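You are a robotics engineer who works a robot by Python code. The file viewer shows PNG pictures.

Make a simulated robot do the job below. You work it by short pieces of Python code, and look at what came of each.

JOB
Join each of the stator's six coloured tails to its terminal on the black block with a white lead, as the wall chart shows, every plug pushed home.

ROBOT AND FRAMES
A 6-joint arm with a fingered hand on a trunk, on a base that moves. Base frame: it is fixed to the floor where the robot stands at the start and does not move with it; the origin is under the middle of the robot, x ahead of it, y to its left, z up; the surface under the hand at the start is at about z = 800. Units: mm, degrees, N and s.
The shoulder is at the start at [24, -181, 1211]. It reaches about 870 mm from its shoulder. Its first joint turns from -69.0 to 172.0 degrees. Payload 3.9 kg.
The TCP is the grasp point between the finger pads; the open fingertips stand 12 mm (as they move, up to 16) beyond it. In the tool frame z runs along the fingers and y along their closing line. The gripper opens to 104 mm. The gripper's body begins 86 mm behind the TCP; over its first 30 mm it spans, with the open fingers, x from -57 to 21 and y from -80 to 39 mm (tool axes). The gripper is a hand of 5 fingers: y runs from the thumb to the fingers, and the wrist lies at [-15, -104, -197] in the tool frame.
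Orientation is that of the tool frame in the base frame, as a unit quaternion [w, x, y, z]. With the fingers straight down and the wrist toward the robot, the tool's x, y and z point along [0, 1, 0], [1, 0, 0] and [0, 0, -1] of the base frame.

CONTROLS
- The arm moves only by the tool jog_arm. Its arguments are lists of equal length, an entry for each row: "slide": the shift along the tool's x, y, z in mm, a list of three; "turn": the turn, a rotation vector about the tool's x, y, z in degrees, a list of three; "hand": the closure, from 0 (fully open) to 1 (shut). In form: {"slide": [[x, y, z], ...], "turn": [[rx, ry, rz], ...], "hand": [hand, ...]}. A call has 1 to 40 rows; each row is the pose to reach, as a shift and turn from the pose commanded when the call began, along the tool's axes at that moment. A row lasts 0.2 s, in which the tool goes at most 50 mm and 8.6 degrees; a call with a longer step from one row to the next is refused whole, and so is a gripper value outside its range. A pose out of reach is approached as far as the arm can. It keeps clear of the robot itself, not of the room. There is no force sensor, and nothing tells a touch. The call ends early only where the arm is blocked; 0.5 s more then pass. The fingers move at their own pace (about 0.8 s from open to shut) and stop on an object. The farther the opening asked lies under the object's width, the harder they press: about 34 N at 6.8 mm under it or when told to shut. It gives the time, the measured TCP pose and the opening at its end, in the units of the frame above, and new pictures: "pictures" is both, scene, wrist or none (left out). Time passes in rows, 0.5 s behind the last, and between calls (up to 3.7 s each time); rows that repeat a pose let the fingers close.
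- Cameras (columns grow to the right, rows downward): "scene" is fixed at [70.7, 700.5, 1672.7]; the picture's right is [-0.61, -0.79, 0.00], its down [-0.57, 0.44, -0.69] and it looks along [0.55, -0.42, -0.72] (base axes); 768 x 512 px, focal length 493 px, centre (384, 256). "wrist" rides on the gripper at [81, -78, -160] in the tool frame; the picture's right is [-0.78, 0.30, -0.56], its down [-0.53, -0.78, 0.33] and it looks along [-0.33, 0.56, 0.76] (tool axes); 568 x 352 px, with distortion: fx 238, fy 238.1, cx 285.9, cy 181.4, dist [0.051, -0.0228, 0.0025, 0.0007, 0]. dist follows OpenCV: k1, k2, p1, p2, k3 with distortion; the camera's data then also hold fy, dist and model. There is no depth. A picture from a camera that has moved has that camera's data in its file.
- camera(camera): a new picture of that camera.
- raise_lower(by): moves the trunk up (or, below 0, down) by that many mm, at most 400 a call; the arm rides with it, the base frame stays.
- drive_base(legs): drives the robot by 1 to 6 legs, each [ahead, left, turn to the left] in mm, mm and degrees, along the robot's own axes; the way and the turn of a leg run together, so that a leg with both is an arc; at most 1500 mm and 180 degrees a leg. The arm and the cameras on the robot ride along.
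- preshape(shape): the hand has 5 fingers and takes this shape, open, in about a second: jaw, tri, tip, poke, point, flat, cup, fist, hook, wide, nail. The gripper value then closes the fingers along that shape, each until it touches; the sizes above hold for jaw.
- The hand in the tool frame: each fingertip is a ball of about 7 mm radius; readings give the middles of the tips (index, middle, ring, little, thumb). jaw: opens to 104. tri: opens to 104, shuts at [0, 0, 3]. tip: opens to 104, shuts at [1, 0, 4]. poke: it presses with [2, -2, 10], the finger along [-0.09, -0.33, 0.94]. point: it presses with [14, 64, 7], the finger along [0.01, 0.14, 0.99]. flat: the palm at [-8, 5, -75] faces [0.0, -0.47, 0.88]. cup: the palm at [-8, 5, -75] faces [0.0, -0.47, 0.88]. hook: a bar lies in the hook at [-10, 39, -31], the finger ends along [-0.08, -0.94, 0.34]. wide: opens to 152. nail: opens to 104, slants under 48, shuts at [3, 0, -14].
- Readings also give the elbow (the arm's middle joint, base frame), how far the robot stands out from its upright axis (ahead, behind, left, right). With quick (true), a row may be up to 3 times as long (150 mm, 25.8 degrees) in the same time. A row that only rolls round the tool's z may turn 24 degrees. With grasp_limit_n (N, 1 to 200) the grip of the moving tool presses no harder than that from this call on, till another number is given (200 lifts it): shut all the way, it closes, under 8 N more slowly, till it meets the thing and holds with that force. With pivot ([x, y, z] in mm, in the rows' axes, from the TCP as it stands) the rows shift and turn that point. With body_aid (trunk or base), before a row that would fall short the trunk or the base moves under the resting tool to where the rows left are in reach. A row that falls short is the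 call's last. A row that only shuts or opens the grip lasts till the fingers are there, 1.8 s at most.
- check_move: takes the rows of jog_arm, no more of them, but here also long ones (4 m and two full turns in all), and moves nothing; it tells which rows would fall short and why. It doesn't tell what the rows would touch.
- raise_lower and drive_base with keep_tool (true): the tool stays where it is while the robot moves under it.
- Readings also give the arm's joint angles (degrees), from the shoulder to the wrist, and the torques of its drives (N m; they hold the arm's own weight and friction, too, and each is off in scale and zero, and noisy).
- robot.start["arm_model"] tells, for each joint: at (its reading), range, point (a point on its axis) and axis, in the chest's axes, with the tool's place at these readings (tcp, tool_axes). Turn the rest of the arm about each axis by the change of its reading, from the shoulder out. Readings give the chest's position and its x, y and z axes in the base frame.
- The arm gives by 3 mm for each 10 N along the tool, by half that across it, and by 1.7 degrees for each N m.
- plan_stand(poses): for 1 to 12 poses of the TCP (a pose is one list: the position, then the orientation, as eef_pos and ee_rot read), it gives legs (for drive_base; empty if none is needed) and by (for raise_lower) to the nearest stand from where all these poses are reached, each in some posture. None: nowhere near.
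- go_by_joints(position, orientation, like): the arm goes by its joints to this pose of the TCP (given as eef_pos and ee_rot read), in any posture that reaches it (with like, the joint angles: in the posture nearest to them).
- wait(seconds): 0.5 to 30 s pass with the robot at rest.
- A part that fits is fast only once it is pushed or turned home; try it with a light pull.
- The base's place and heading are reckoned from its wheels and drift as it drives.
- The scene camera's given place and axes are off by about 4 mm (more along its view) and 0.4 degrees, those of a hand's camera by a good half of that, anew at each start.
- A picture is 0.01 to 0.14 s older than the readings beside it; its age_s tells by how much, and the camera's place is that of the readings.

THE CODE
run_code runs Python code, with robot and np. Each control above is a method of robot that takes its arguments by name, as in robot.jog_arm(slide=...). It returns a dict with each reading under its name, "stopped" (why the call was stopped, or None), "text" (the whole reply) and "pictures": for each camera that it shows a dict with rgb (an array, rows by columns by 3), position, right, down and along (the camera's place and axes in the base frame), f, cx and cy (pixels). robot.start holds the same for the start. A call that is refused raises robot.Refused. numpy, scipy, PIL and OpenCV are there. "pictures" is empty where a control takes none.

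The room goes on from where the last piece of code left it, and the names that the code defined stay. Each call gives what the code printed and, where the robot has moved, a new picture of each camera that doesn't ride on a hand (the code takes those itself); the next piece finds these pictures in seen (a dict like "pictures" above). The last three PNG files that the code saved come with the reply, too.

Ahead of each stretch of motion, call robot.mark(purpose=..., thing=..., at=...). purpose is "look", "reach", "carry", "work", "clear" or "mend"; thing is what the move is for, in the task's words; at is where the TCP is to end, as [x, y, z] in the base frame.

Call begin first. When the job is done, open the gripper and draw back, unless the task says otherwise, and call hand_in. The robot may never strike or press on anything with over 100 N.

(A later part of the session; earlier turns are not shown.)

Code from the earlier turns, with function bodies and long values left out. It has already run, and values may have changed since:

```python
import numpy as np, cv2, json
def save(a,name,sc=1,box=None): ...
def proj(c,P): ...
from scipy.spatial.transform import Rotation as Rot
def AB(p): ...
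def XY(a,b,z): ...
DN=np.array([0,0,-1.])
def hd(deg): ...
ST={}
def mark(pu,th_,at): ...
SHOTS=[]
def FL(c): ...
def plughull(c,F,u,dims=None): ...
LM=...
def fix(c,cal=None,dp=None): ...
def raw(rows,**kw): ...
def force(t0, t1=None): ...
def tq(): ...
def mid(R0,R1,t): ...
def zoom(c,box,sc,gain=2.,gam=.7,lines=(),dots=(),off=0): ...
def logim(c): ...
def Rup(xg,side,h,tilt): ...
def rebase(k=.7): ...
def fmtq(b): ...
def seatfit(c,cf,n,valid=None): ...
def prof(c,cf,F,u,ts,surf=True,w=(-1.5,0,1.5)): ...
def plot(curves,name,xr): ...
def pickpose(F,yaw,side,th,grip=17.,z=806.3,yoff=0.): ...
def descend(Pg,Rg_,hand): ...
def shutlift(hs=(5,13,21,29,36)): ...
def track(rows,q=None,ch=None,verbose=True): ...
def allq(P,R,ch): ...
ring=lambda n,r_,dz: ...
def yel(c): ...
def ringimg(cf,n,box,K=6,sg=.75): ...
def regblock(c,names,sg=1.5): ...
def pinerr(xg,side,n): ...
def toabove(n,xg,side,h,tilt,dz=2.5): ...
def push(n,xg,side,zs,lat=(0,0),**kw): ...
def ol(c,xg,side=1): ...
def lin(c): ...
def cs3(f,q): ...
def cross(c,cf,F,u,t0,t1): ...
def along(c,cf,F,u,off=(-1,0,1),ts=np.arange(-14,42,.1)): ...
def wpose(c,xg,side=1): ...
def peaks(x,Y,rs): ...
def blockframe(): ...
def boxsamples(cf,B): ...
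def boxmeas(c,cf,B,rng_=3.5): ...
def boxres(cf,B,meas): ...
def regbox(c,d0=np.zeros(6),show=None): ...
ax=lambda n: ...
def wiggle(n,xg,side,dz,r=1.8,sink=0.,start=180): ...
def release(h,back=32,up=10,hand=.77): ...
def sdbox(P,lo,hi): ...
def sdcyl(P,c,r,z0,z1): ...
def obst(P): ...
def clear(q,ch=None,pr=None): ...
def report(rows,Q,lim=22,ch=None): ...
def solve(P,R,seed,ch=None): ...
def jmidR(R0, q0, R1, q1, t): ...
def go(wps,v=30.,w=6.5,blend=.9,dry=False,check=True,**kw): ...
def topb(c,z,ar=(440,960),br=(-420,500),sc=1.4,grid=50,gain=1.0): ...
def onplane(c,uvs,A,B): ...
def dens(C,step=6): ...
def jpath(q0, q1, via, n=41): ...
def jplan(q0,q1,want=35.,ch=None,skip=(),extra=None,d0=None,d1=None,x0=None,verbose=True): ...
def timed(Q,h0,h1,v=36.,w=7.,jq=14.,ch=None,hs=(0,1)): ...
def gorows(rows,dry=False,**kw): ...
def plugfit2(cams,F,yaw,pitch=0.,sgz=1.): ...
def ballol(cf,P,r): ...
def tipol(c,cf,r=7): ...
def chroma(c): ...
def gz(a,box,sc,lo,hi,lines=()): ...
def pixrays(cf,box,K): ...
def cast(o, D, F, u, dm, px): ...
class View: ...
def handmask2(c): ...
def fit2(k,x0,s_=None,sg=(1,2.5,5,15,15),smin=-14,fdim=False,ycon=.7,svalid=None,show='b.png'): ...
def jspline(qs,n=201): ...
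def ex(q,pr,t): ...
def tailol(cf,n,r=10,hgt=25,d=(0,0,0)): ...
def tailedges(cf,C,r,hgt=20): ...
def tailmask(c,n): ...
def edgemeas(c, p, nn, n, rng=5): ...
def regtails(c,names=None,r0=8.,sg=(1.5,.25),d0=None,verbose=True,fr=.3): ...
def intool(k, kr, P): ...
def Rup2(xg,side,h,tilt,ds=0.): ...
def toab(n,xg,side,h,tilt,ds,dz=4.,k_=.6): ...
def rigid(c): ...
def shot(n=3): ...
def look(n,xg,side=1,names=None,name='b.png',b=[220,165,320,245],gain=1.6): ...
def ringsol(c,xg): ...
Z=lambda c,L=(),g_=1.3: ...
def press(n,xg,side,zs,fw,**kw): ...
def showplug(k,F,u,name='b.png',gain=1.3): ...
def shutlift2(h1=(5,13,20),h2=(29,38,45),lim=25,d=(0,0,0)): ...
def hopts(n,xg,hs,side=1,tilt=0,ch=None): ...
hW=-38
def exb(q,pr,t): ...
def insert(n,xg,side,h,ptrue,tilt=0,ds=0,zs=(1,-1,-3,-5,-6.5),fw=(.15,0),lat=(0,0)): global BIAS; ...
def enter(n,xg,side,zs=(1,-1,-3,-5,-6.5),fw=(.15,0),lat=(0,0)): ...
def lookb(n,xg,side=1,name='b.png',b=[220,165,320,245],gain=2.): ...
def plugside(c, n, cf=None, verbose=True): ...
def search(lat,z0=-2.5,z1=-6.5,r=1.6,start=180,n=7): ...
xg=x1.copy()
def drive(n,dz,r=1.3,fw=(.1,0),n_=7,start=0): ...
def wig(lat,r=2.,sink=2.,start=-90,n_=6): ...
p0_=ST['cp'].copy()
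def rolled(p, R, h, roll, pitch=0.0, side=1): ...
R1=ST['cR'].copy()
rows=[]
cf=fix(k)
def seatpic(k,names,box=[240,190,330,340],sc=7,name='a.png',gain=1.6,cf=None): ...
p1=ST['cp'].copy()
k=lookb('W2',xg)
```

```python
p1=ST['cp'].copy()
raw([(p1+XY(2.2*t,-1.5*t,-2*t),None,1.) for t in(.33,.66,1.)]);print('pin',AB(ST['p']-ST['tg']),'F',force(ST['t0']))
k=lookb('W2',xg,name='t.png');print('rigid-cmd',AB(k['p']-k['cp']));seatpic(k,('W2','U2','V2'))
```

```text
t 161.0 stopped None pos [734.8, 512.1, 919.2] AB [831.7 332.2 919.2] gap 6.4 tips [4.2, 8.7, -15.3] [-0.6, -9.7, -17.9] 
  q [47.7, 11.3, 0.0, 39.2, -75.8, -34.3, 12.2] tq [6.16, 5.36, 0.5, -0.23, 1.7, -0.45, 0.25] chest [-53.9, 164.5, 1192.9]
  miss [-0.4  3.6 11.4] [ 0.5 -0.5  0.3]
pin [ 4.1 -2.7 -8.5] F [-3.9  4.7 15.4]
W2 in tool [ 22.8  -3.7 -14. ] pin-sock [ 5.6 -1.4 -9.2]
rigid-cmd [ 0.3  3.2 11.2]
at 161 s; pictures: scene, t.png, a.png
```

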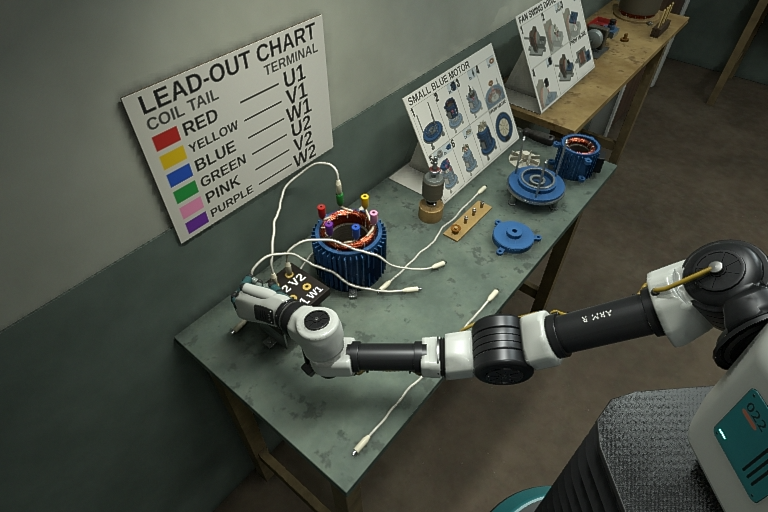

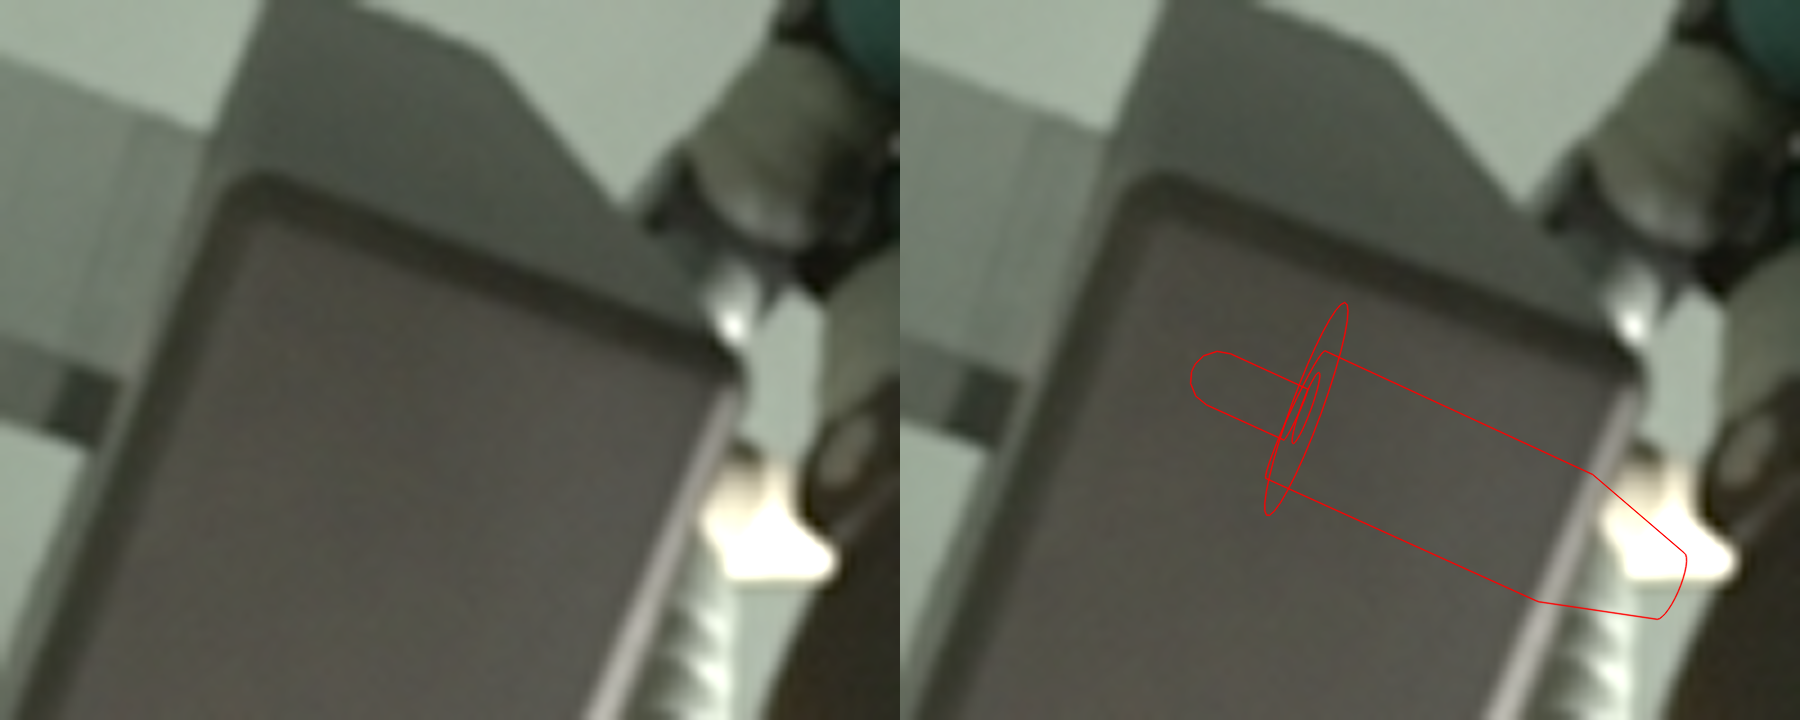

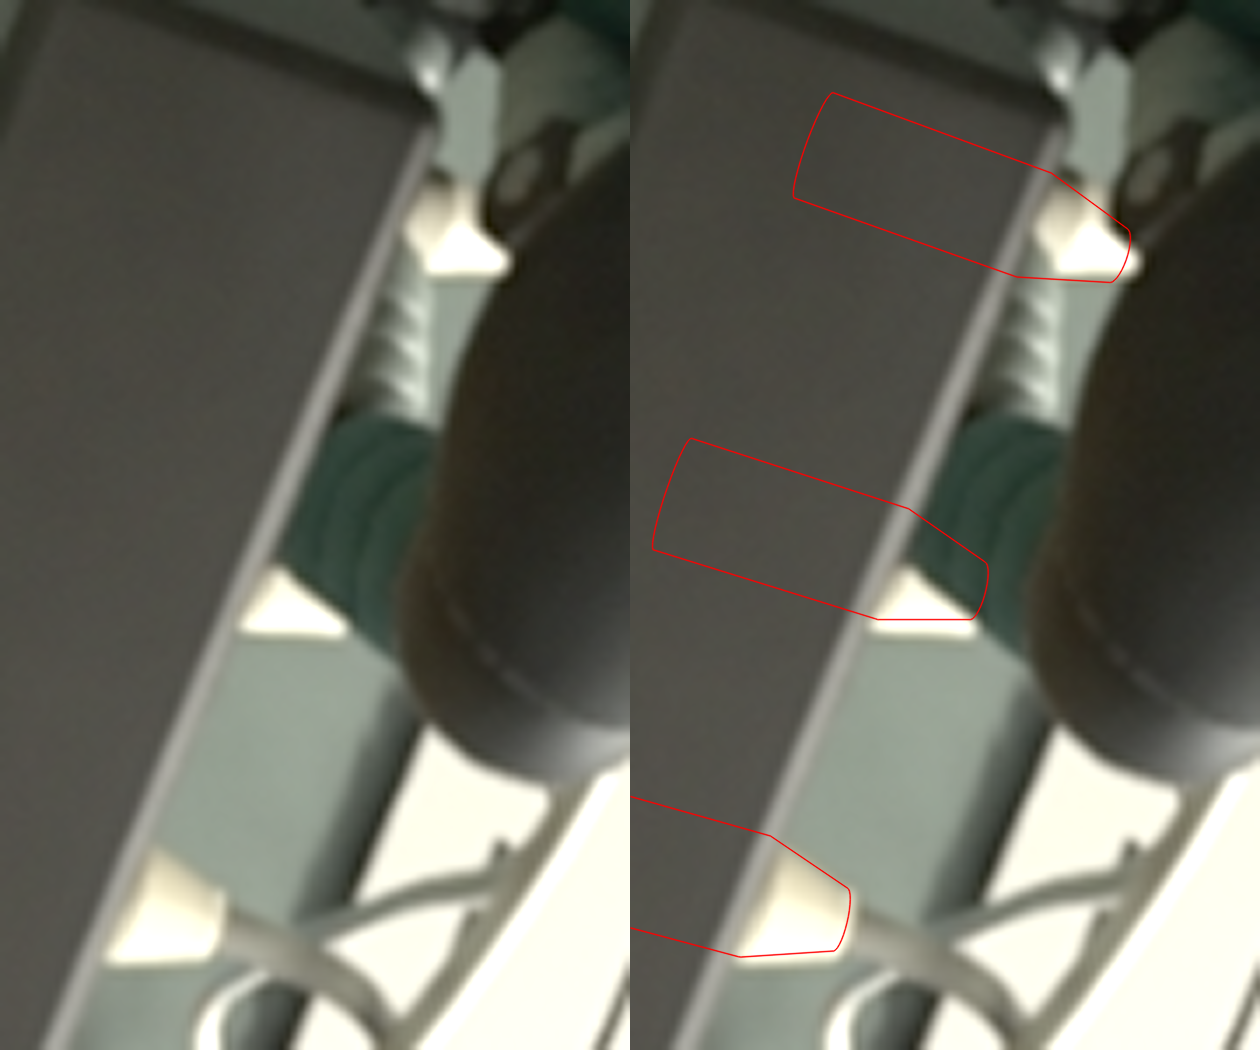

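```python
def rect(c,n,zr=(12,42),w=11,sc=14,cf=None,gain=1.1):
    cf=cf or fix(c);v=LM[n]-cf['position'];v[2]=0;v/=np.linalg.norm(v);lf=np.cross([0,0,1.],v)
    T,Z=np.meshgrid(np.arange(w,-w,-1/sc),np.arange(zr[1],zr[0],-1/sc));P=LM[n]+T[...,None]*lf+Z[...,None]*[0,0,1.];uv=proj(cf,P.reshape(-1,3)).astype(np.float32).reshape(T.shape+(2,))
    im=np.clip(cv2.remap(FL(c).astype(np.float32),uv[...,0],uv[...,1],cv2.INTER_CUBIC)*gain,0,255);im=(255*(im/255)**.75).astype(np.uint8).copy()
    for z in range(int(np.ceil(zr[0]/2)*2),zr[1],2):
        r=int((zr[1]-z)*sc);cv2.line(im,(0,r),(14,r),(255,0,0));cv2.line(im,(im.shape[1]-14,r),(im.shape[1],r),(255,0,0));cv2.putText(im,str(z),(16,r+4),0,.4,(255,0,0))
    for t in(-5.75,0,5.75):cv2.line(im,(int((w-t)*sc),0),(int((w-t)*sc),20),(0,255,255));cv2.line(im,(int((w-t)*sc),im.shape[0]-20),(int((w-t)*sc),im.shape[0]),(0,255,255))
    cv2.putText(im,n+' #%d'%c.get('id',-1),(60,40),0,.6,(255,255,0));return im
k=shot(10)
save(np.vstack([np.hstack([rect(c,n) for c in cs for n in('W2','V2')]) for cs in((SHOTS[51],SHOTS[53]),(SHOTS[54],k))]),'a.png');print([ (c['id'],AB(c['p']).round(1)) for c in SHOTS[-9:]])
```

```text
[(48, array([828.7, 335.1, 920.2])), (49, array([828.1, 335.3, 917.7])), (50, array([827.8, 334.9, 917.7])), (51, array([827.8, 334.6, 923.9])), (52, array([826.2, 335. , 922.9])), (53, array([827. , 336.1, 920.2])), (54, array([829.8, 332.6, 919. ])), (55, array([831.6, 331.9, 919. ])), (56, array([831.6, 331.9, 918.9]))]
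at 161 s; pictures: a.png
```

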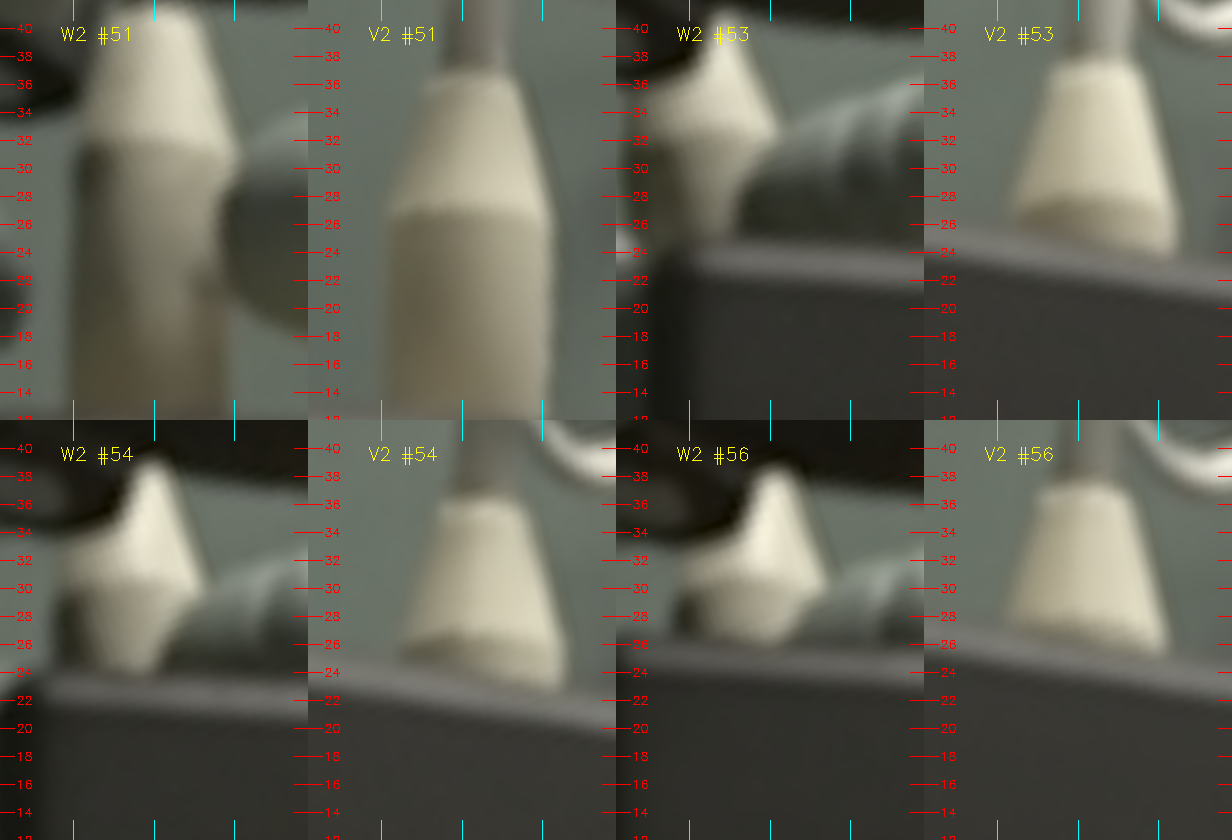

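```python
p1=ST['cp'].copy();R1=ST['cR'].copy();rows=[]
for t in(.2,.4,.6,.8,1.):
    p,R=rolled(p1+XY(-1*t,1.*t,-1.5*t),R1,hW,7.5*t);rows.append((p,R,1.))
Q,ok=track(rows);report([(p+[0,0,7],R,h) for p,R,h in rows],Q)
raw(rows);print('pin',AB(ST['p']-ST['tg']),'F',force(ST['t0']))
k=shot(8);print('rigid-cmd',AB(k['p']-k['cp']));save(np.hstack([rect(k,n) for n in('W2','U2','V2')]),'a.png');save(zoom(k,[0,0,568,352],2,gain=1.3),'b.png')
```

```text
rows 5 err 0 maxstep 6.1 margin 34.0 body 30.0 0 min|q6| 33.0 minq4 36.0 end [ 46.5  12.7  35.8 -88.7 -32.7  31.6]
  near: {'block': (-2, 'tIP', 4), 'plug U2': (7, 'tIP', 0), 'cord G': (20, 'tIP', 0)}
t 162.4 stopped None pos [733.3, 512.0, 917.7] AB [830.3 332.5 917.7] gap 5.6 tips [4.4, 9.2, -13.6] [-3.4, -8.3, -18.8] 
  q [45.9, 12.4, 0.0, 39.3, -85.0, -33.1, 27.3] tq [5.15, 3.08, 0.64, -0.22, 1.7, 0.01, 0.26] chest [-52.7, 164.1, 1192.7]
  miss [-0.7  2.7 11.2] [ 0.6 -0.1  0.2]
pin [  2.7  -2.4 -10. ] F [ 1.4  4.3 15.7]
rigid-cmd [ 0.1  2.2 10.8]
at 162 s; pictures: scene, a.png, b.png
```

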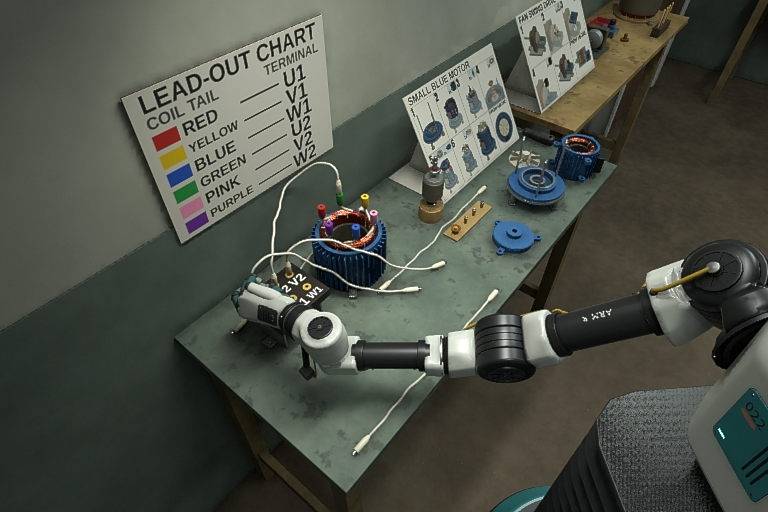

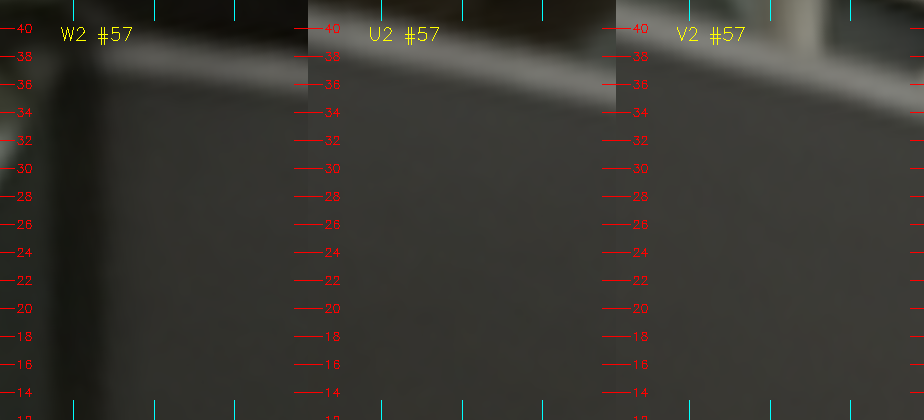

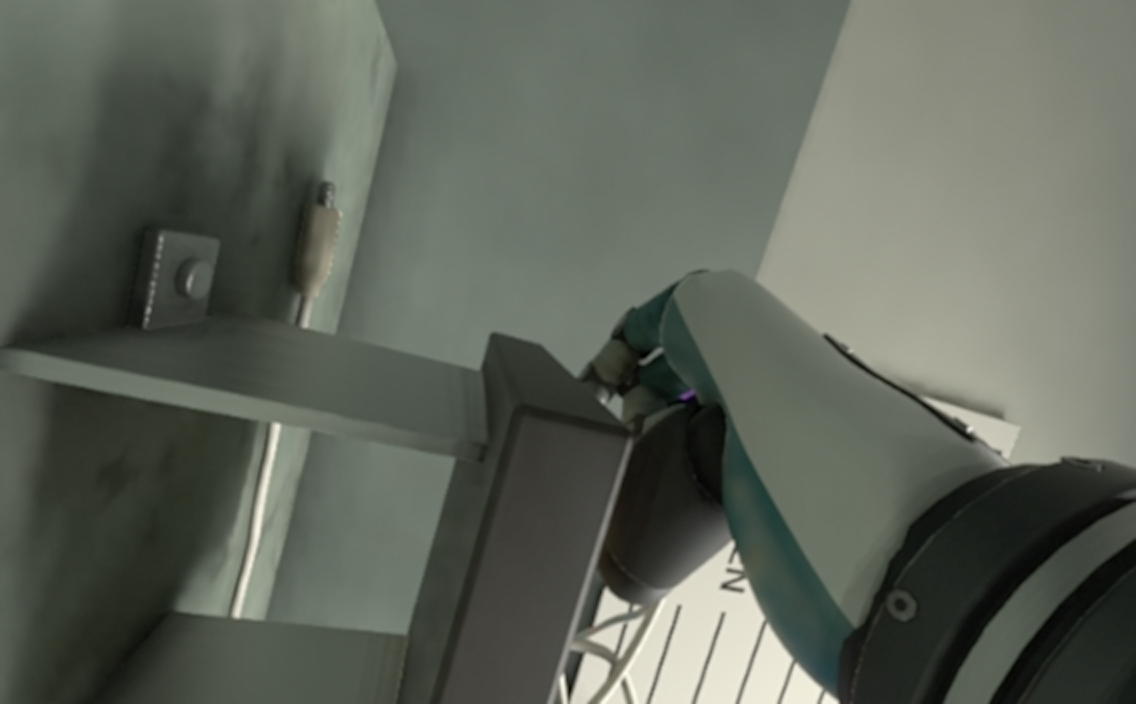

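```python
save(np.vstack([np.hstack([rect(SHOTS[i],n,sc=11,zr=(10,44)) for i in ii for n in('W2','V2')]) for ii in((47,48,49),(50,51,52))]),'a.png')
for i in range(47,58):
    c=SHOTS[i];S_=c['R'].T@(LM['W2']-c['p']);d_=c['R'].T@DN;print(i,'axis at x=3',(S_+d_*(3-S_[0])/d_[0]).round(1),'tips',c['tips'][0],c['tips'][4],'pinch h',round((S_[0]-3)/d_[0],1))
for i in range(30,40):
    c=SHOTS[i]
    if 'p_read' in c:S_=c['R'].T@(LM['green']+XY(-.7,.3,-.5)-c['p']);d_=c['R'].T@DN;print(i,'axis at x=3',(S_+d_*(3-S_[0])/d_[0]).round(1),'tips',c['tips'][0],c['tips'][4],'pinch h',round((S_[0]-3)/d_[0],1))
```

```text
47 axis at x=3 [  3.   -1.1 -14.3] tips [3.9, 8.2, -14.3] [3.1, -11.7, -15.7] pinch h 24.6
48 axis at x=3 [  3.   -2.7 -15. ] tips [3.9, 8.2, -14.3] [-0.2, -11.7, -16.0] pinch h 20.9
49 axis at x=3 [  3.   -2.5 -14.4] tips [3.9, 8.2, -14.3] [-0.4, -10.9, -15.9] pinch h 18.2
50 axis at x=3 [  3.   -2.  -14.3] tips [4.8, 8.4, -12.7] [-0.4, -10.9, -15.9] pinch h 18.1
51 axis at x=3 [  3.   -1.7 -14.5] tips [2.6, 15.9, -13.0] [2.1, -15.6, -15.4] pinch h 24.4
52 axis at x=3 [  3.   -1.1 -13. ] tips [3.7, 7.4, -13.8] [1.7, -11.4, -16.2] pinch h 23.0
53 axis at x=3 [  3.   -2.4 -13. ] tips [3.6, 8.5, -14.0] [-1.2, -10.2, -17.1] pinch h 20.1
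54 axis at x=3 [  3.   -1.3 -17.5] tips [3.6, 8.5, -14.0] [-1.2, -10.2, -17.1] pinch h 20.3
55 axis at x=3 [  3.   -1.7 -19.4] tips [4.2, 8.7, -15.3] [-0.6, -9.7, -17.9] pinch h 20.6
56 axis at x=3 [  3.   -1.8 -19.4] tips [4.2, 8.7, -15.3] [-0.6, -9.7, -17.9] pinch h 20.6
57 axis at x=3 [  3.   -0.9 -18.4] tips [4.4, 9.2, -13.6] [-3.4, -8.3, -18.8] pinch h 18.8
32 axis at x=3 [  3.   -3.  -12.9] tips [4.3, 7.5, -14.5] [2.3, -12.3, -15.1] pinch h 27.2
33 axis at x=3 [  3.   -1.4 -12.5] tips [4.3, 6.3, -12.9] [2.3, -12.3, -15.1] pinch h 26.3
34 axis at x=3 [  3.   -0.2 -11.7] tips [4.0, 6.5, -13.0] [2.4, -11.1, -16.8] pinch h 22.4
35 axis at x=3 [  3.   -1.3 -13.1] tips [4.0, 6.5, -13.0] [-0.1, -11.8, -16.3] pinch h 20.4
36 axis at x=3 [  3.  -1. -14.] tips [4.7, 6.4, -14.4] [2.1, -12.9, -16.2] pinch h 16.6
37 axis at x=3 [  3.   -0.9 -13.7] tips [4.7, 6.4, -14.4] [2.1, -12.9, -16.2] pinch h 16.8
38 axis at x=3 [  3.   -1.2 -12.8] tips [4.7, 6.4, -14.4] [4.6, -12.2, -15.1] pinch h 18.4
39 axis at x=3 [    3.    262.  -1019.4] tips [2.6, 17.4, -12.9] [1.4, -18.2, -15.3] pinch h 783.4
at 162 s; pictures: a.png
```

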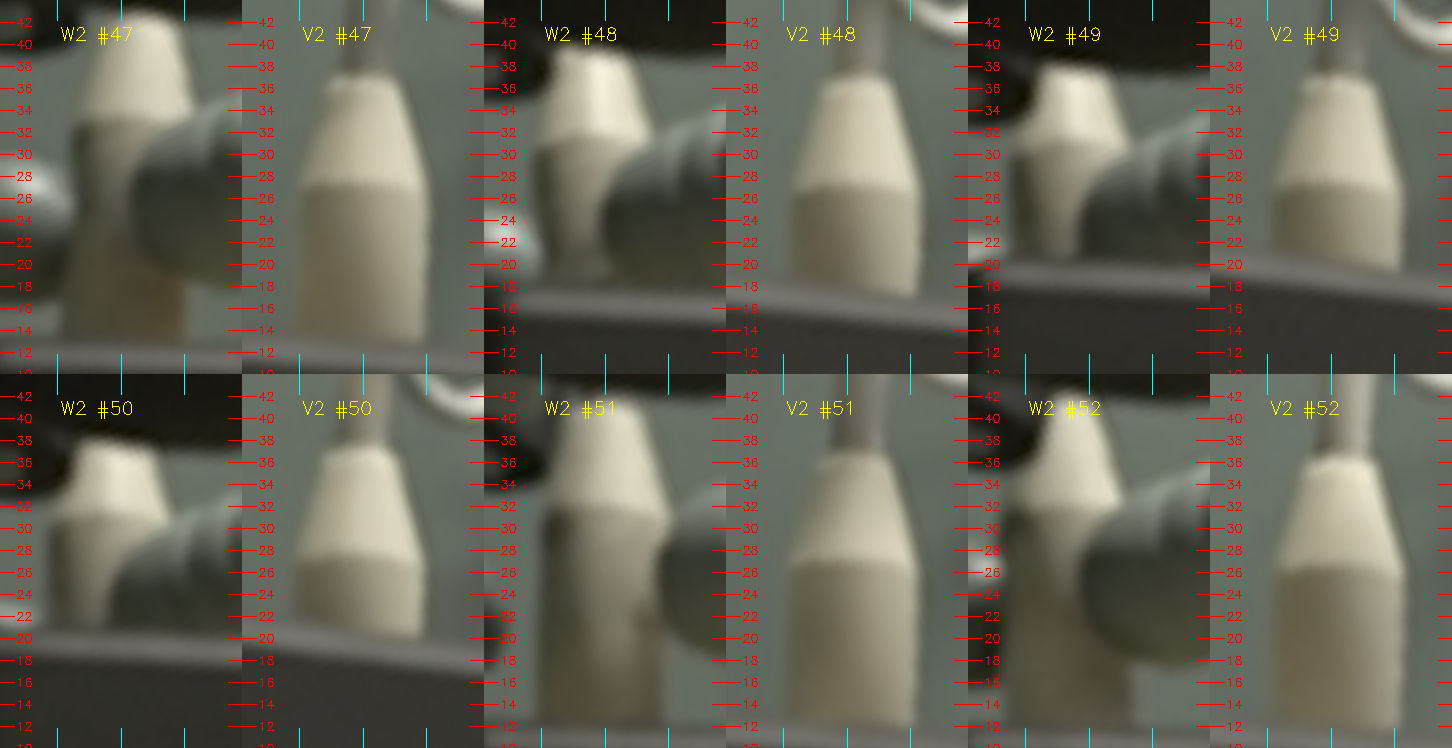

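```python
mark('mend','white lead plug into terminal W2',ST['p']+[0,0,5])
R0_=SHOTS[51]['R'];Rl=Rup2(np.array([-1.9,-14.2,18.9,15.3,-1.2]),1,hW,0)
p0_=ST['cp'].copy();R1=ST['cR'].copy();pa=k['p']+XY(-1.5,.3,1.5);pe=SHOTS[51]['cp']-1.5*hd(hW)+[0,0,.5]
rows=[(p0_+(pa-p0_)*.4,mid(R1,Rl,.2),1.),(p0_+(pa-p0_)*.8,mid(R1,Rl,.45),1.),(pa,mid(R1,Rl,.65),1.),(pa,mid(R1,Rl,.65),.83),((pa+pe)/2,mid(R1,Rl,.85),.83),(pe,Rl,.83)]
raw(rows)
def axinfo(c,n,off=np.zeros(3)):
    S_=c['R'].T@(LM[n]+off-c['p']);d_=c['R'].T@DN;print('#',c['id'],'axis at x=3',(S_+d_*(3-S_[0])/d_[0]).round(1),'tips',c['tips'][0],c['tips'][4],'pinch h',round((S_[0]-3)/d_[0],1),'rigid-cmd',AB(c['p']-c['cp']))
k=shot(8);axinfo(k,'W2');save(np.hstack([rect(k,n,zr=(8,44)) for n in('W2','U2','V2')]),'a.png')
```

```text
t 165.0 stopped None pos [730.1, 515.5, 924.8] AB [827.9 336.6 924.8] gap 17.8 tips [2.2, 15.2, -13.2] [1.3, -17.5, -15.0] 
  q [47.9, 9.7, 0.0, 42.7, -68.5, -37.7, 0.5] tq [16.43, 3.94, 0.79, 7.39, -0.59, 0.28, 0.01] chest [-49.6, 165.4, 1192.7]
  miss [1.8 1.8 0.6] [ 0.1 -0.1 -0.3]
# 58 axis at x=3 [  3.   -2.  -14.1] tips [2.2, 15.2, -13.2] [1.3, -17.5, -15.0] pinch h 25.1 rigid-cmd [ 1.7 -0.2  0.5]
at 165 s; pictures: scene, a.png
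```

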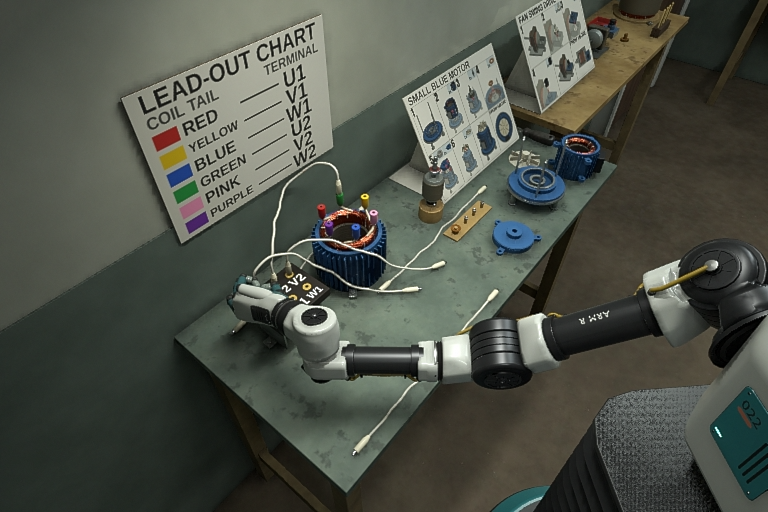

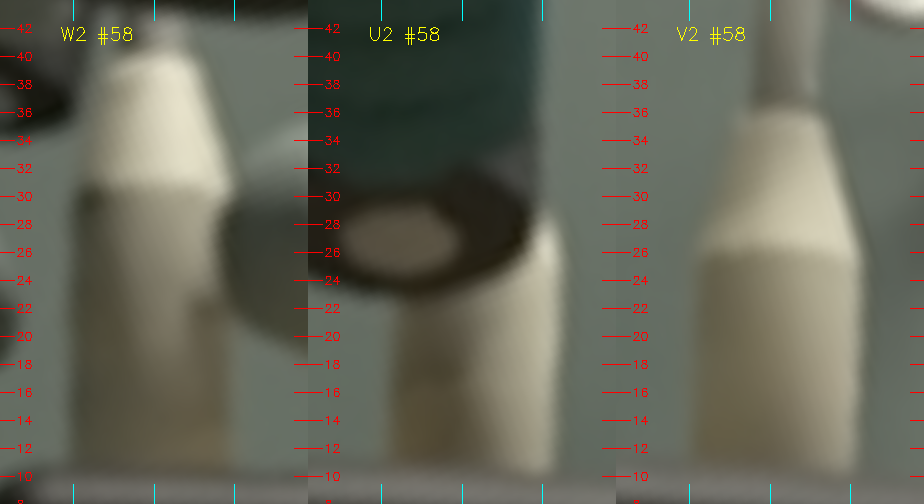

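```python
mark('work','white lead plug into terminal W2',ST['p']+[0,0,-7])
p1=ST['cp']-2.2*hd(hW)+XY(0,-.5,-.7)
raw([(p1,None,.83),(p1,None,1.)],grasp_limit_n=5);ka=shot(5);axinfo(ka,'W2');ST['t0']=tq()
raw([(p1+1.5*hd(hW)+XY(0,-.5,-2),None,1.),(p1+3*hd(hW)+XY(0,-1,-4),None,1.),(p1+3.5*hd(hW)+XY(0,-1.6,-6),None,1.)],grasp_limit_n=22);print(force(ST['t0']))
k=shot(8);axinfo(k,'W2');save(np.hstack([rect(c,n,zr=(8,44)) for c in(ka,k) for n in('W2','V2')]),'a.png')
```

```text
t 166.3 stopped None pos [727.5, 513.5, 924.5] AB [825.  335.2 924.5] gap 6.4 tips [4.3, 7.7, -13.7] [3.0, -12.9, -15.4] 
  q [47.7, 9.6, 0.0, 42.9, -68.6, -37.8, 0.6] tq [16.85, 4.1, 0.47, 6.68, -0.71, 0.27, 0.03] chest [-49.7, 165.3, 1192.7]
  miss [ 1.1 -0.6  1. ] [ 0.1 -0.2 -0.1]
# 59 axis at x=3 [  3.   -1.2 -12.2] tips [4.3, 7.7, -13.7] [3.0, -12.9, -15.4] pinch h 24.4 rigid-cmd [ 1.6 -0.6  1. ]
t 167.3 stopped None pos [729.3, 511.7, 922.8] AB [826.3 333.1 922.8] gap 4.5 tips [4.5, 8.3, -13.8] [1.5, -11.8, -16.5] 
  q [47.7, 10.0, 0.0, 42.2, -69.1, -37.1, 1.6] tq [12.27, 5.47, 0.56, 4.36, 0.42, -0.09, 0.21] chest [-50.2, 164.7, 1192.3]
  miss [-0.7  0.6  5.3] [ 0.3 -0.2  0.1]
[-4.2  1.9  6.5]
# 60 axis at x=3 [  3.  -0. -14.] tips [4.5, 8.3, -13.8] [1.5, -11.8, -16.5] pinch h 22.5 rigid-cmd [-0.5  1.2  4.6]
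at 167 s; pictures: scene, a.png
```

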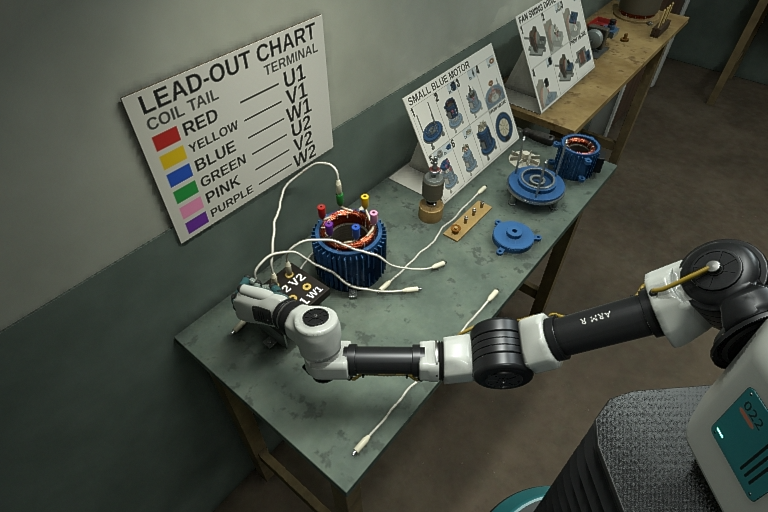

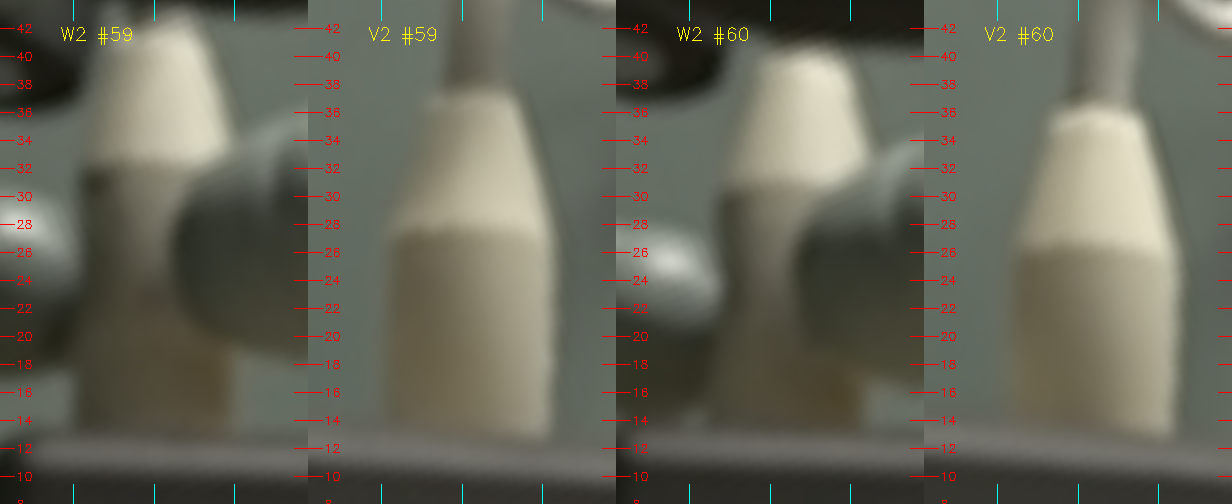

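```python
p1=ST['cp'].copy()
raw([(p1+XY(0,-.08*z,-z),None,1.) for z in(2,4,6,7)]);print(force(ST['t0']))
k=shot(8);axinfo(k,'W2');save(np.hstack([rect(c,n,zr=(8,44)) for c in(k,) for n in('W2','V2')]),'a.png')
```

```text
t 168.5 stopped None pos [730.2, 513.1, 920.2] AB [827.5 334.2 920.2] gap 4.2 tips [4.5, 8.3, -13.8] [0.4, -11.5, -16.1] 
  q [48.0, 10.2, 0.0, 40.8, -70.8, -36.5, 3.9] tq [7.09, 4.16, 0.57, 0.35, 1.86, -0.59, 0.25] chest [-52.1, 163.8, 1193.4]
  miss [0.1 2.5 9.7] [ 0.5 -0.4  0. ]
[-3.5  3.2 14.5]
# 61 axis at x=3 [  3.   -1.2 -14.1] tips [4.5, 8.3, -13.8] [0.4, -11.5, -16.1] pinch h 21.0 rigid-cmd [ 0.3  2.6 10.1]
at 169 s; pictures: scene, a.png
```

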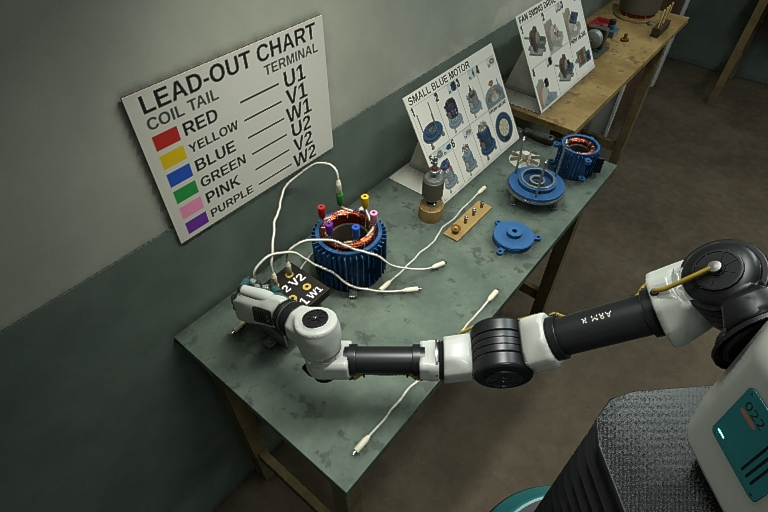

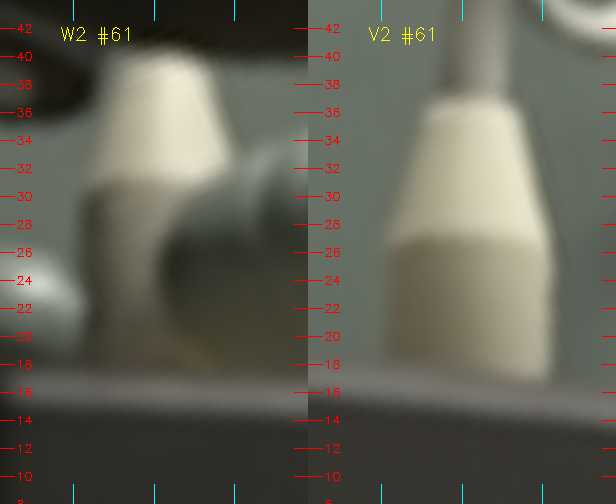

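```python
p1=ST['cp'].copy();dr=hd(-11)
raw([(p1+t*dr+XY(0,-.1*z,-z),None,1.) for t,z in((1.5,.5),(3,1),(1,1.5),(-1.5,2),(-3.5,2.5),(-1.5,3),(0,3.5))],grasp_limit_n=32);print(force(ST['t0']))
k=shot(8);axinfo(k,'W2');save(np.hstack([rect(c,n,zr=(8,44)) for c in(k,) for n in('W2','V2')]),'a.png')
```

```text
t 170.2 stopped None pos [729.9, 513.4, 919.2] AB [827.3 334.6 919.2] gap 4.0 tips [4.5, 8.3, -13.8] [0.5, -11.5, -15.7] 
  q [48.1, 10.2, 0.0, 40.2, -71.4, -36.3, 4.7] tq [6.04, 4.0, 0.38, -0.36, 2.0, -0.38, 0.37] chest [-53.6, 163.9, 1192.6]
  miss [-0.3  3.2 12.2] [ 0.7 -0.5 -0. ]
[-4.7  2.6 16.1]
# 62 axis at x=3 [  3.   -1.4 -13.8] tips [4.5, 8.3, -13.8] [0.5, -11.5, -15.7] pinch h 19.5 rigid-cmd [ 0.2  3.3 12.2]
at 170 s; pictures: scene, a.png
```

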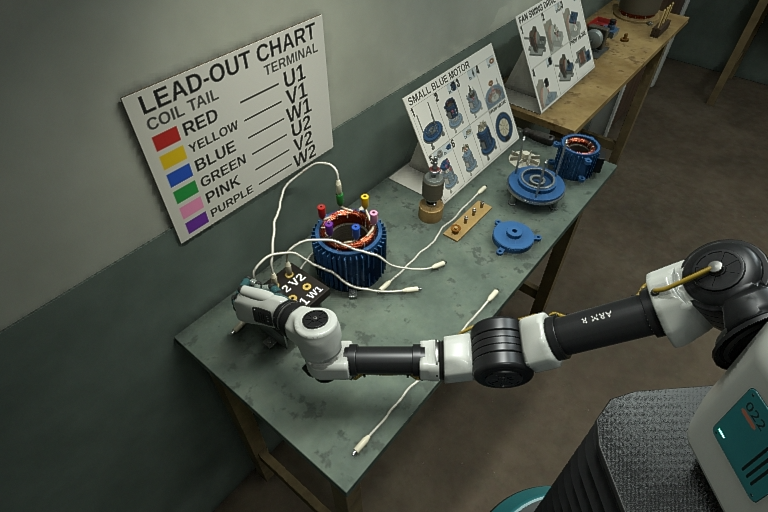

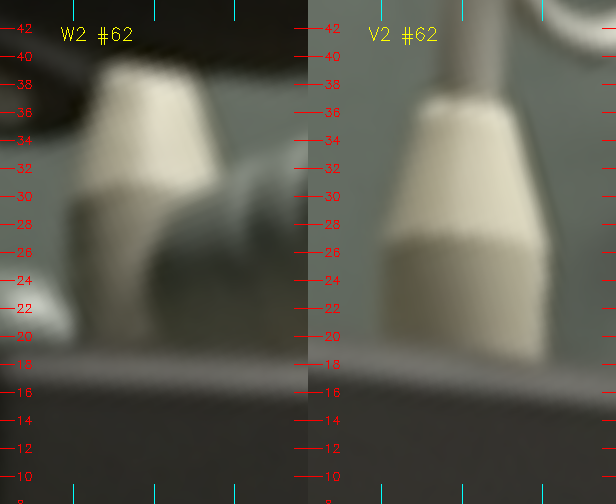

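```python
mark('work','white lead plug into terminal W2',ST['p']+[0,0,5])
p0_=ST['cp'].copy();pa=k['p']+XY(-.8,0,1);pe=k['p']+XY(-1.8,.3,16.3)
raw([(p0_+(pa-p0_)*.4,None,1.),(p0_+(pa-p0_)*.8,None,1.),(pa,None,1.),(pa,None,.84),(pa+(pe-pa)*.35,None,.84),(pa+(pe-pa)*.8,None,.84),(pe,None,.84),(pe,None,1.)],grasp_limit_n=8)
ST['t0']=tq();k=shot(8);axinfo(k,'W2');save(np.hstack([rect(c,n,zr=(-2,46),w=14) for c in(k,) for n in('W2','U2','V2')]),'a.png')
```

```text
t 173.9 stopped None pos [728.8, 513.5, 935.7] AB [826.2 335.  935.7] gap 4.9 tips [4.2, 7.4, -14.9] [2.9, -13.1, -14.9] 
  q [47.7, 9.5, 0.0, 45.3, -65.9, -38.8, -3.0] tq [17.13, 4.59, 0.6, 6.97, -0.78, 0.4, 0.04] chest [-49.8, 165.2, 1194.7]
  miss [1.  0.1 0.2] [ 0.  -0.  -0.2]
# 63 axis at x=3 [  3.   -0.9 -12.6] tips [4.2, 7.4, -14.9] [2.9, -13.1, -14.9] pinch h 35.8 rigid-cmd [0.5 0.1 0.3]
at 174 s; pictures: scene, a.png
```

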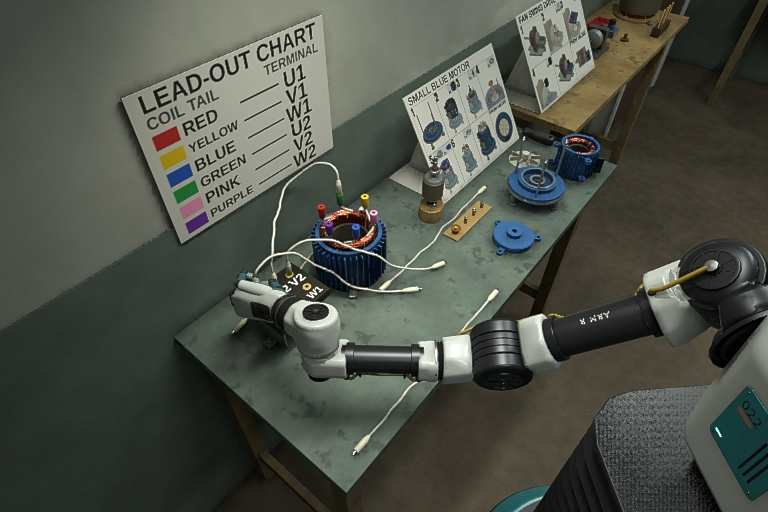

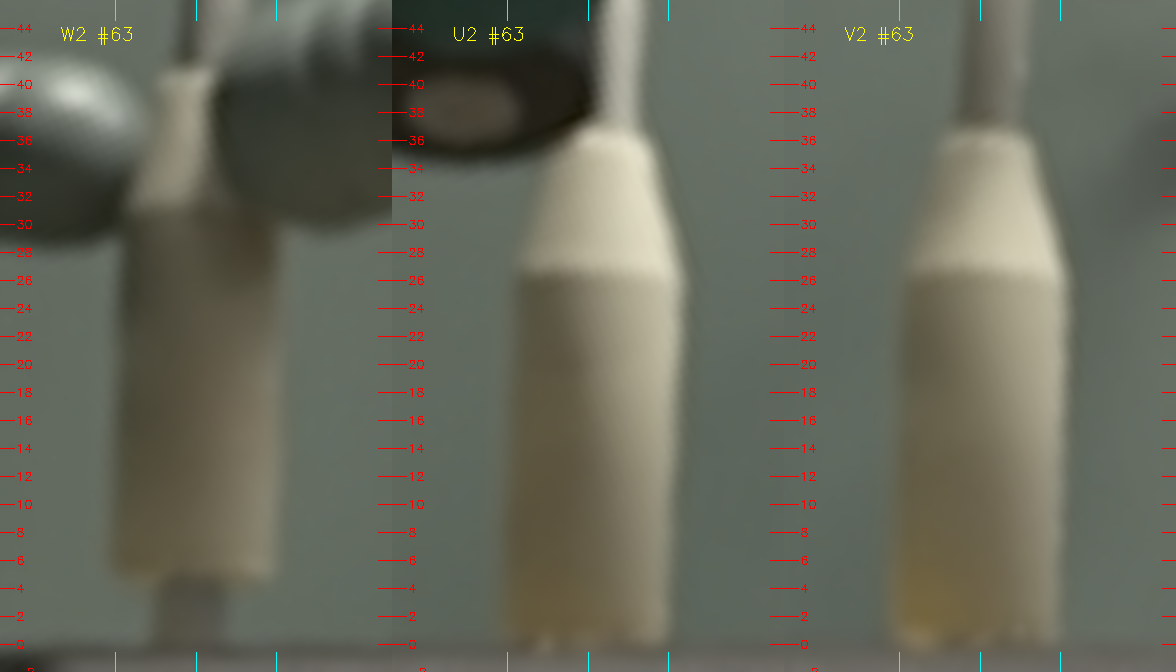

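```python
p1=ST['cp'].copy()
raw([(p1+XY(.04*z,-.16*z,-z),None,1.) for z in(2,5,8,11,14,16)],grasp_limit_n=30);print(force(ST['t0']))
k=shot(8);axinfo(k,'W2');save(np.hstack([rect(c,n,zr=(-2,46),w=14) for c in(k,) for n in('W2','U2','V2')]),'a.png')
```

```text
t 175.4 stopped None pos [730.5, 512.4, 933.0] AB [827.6 333.5 933. ] gap 2.0 tips [4.0, 7.5, -13.9] [-0.6, -11.0, -15.0] 
  q [48.1, 10.1, 0.0, 42.7, -68.8, -37.3, 1.0] tq [5.38, 1.61, 0.62, -0.39, 2.29, -0.44, 0.37] chest [-52.0, 163.2, 1193.8]
  miss [ 1.5  1.4 13.5] [ 0.5 -0.9 -0.2]
[ 0.5  1.3 17.1]
# 64 axis at x=3 [  3.   -0.9 -14.9] tips [4.0, 7.5, -13.9] [-0.6, -11.0, -15.0] pinch h 33.2 rigid-cmd [ 1.6  1.2 13.2]
at 175 s; pictures: scene, a.png
```

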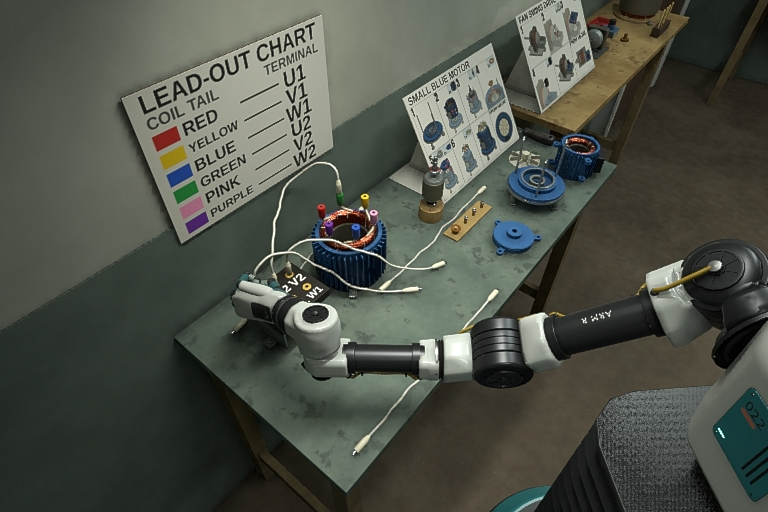

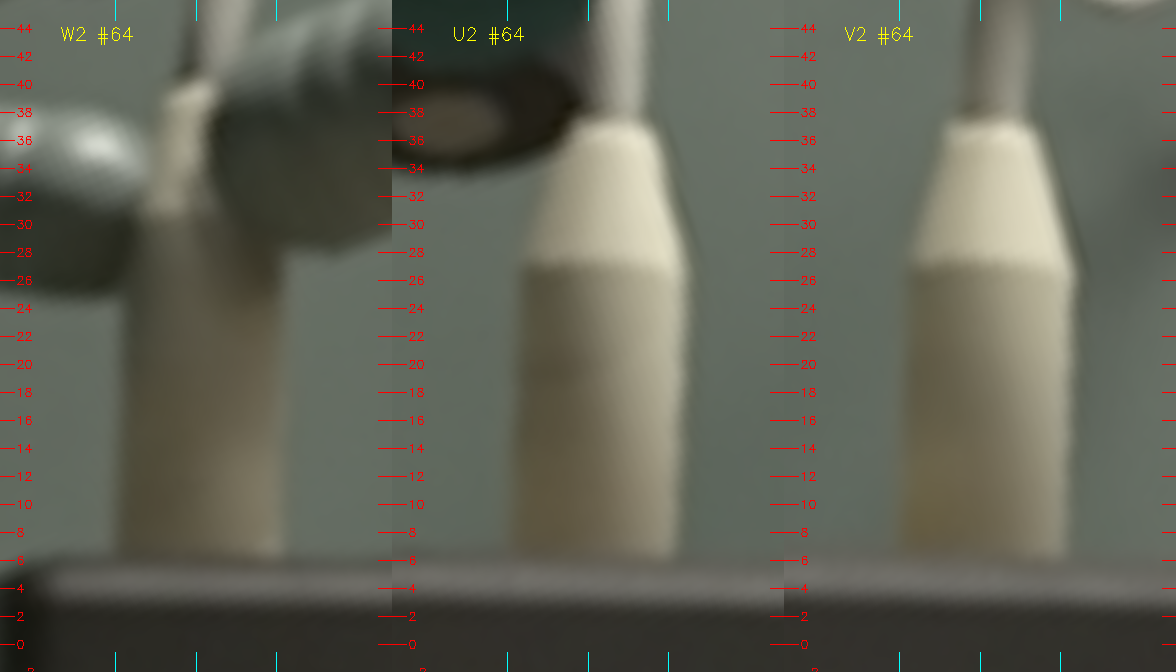

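```python
p1=ST['cp'].copy()
raw([(p1+XY(-.05*z,-.16*z,-z),None,1.) for z in(2,4,6,7)],grasp_limit_n=40);print(force(ST['t0']))
k=shot(8);axinfo(k,'W2');save(np.hstack([rect(c,n,zr=(-2,46),w=14) for c in(k,) for n in('W2','U2','V2')]),'a.png')
```

```text
t 176.3 stopped None pos [730.6, 512.2, 930.1] AB [827.7 333.3 930.1] gap 1.5 tips [3.8, 8.5, -13.0] [-0.1, -9.5, -15.0] 
  q [48.1, 10.3, 0.0, 42.3, -69.5, -36.9, 2.2] tq [-0.03, 0.87, 0.62, -4.14, 3.24, -0.86, 0.58] chest [-54.0, 163.7, 1192.5]
  miss [ 1.7  2.4 17.6] [ 0.8 -1.   0. ]
[ 1.2  2.7 24. ]
# 65 axis at x=3 [  3.   -0.3 -15.7] tips [3.8, 8.5, -13.0] [-0.1, -9.5, -15.0] pinch h 31.7 rigid-cmd [ 2.3  1.4 18.5]
at 176 s; pictures: scene, a.png
```

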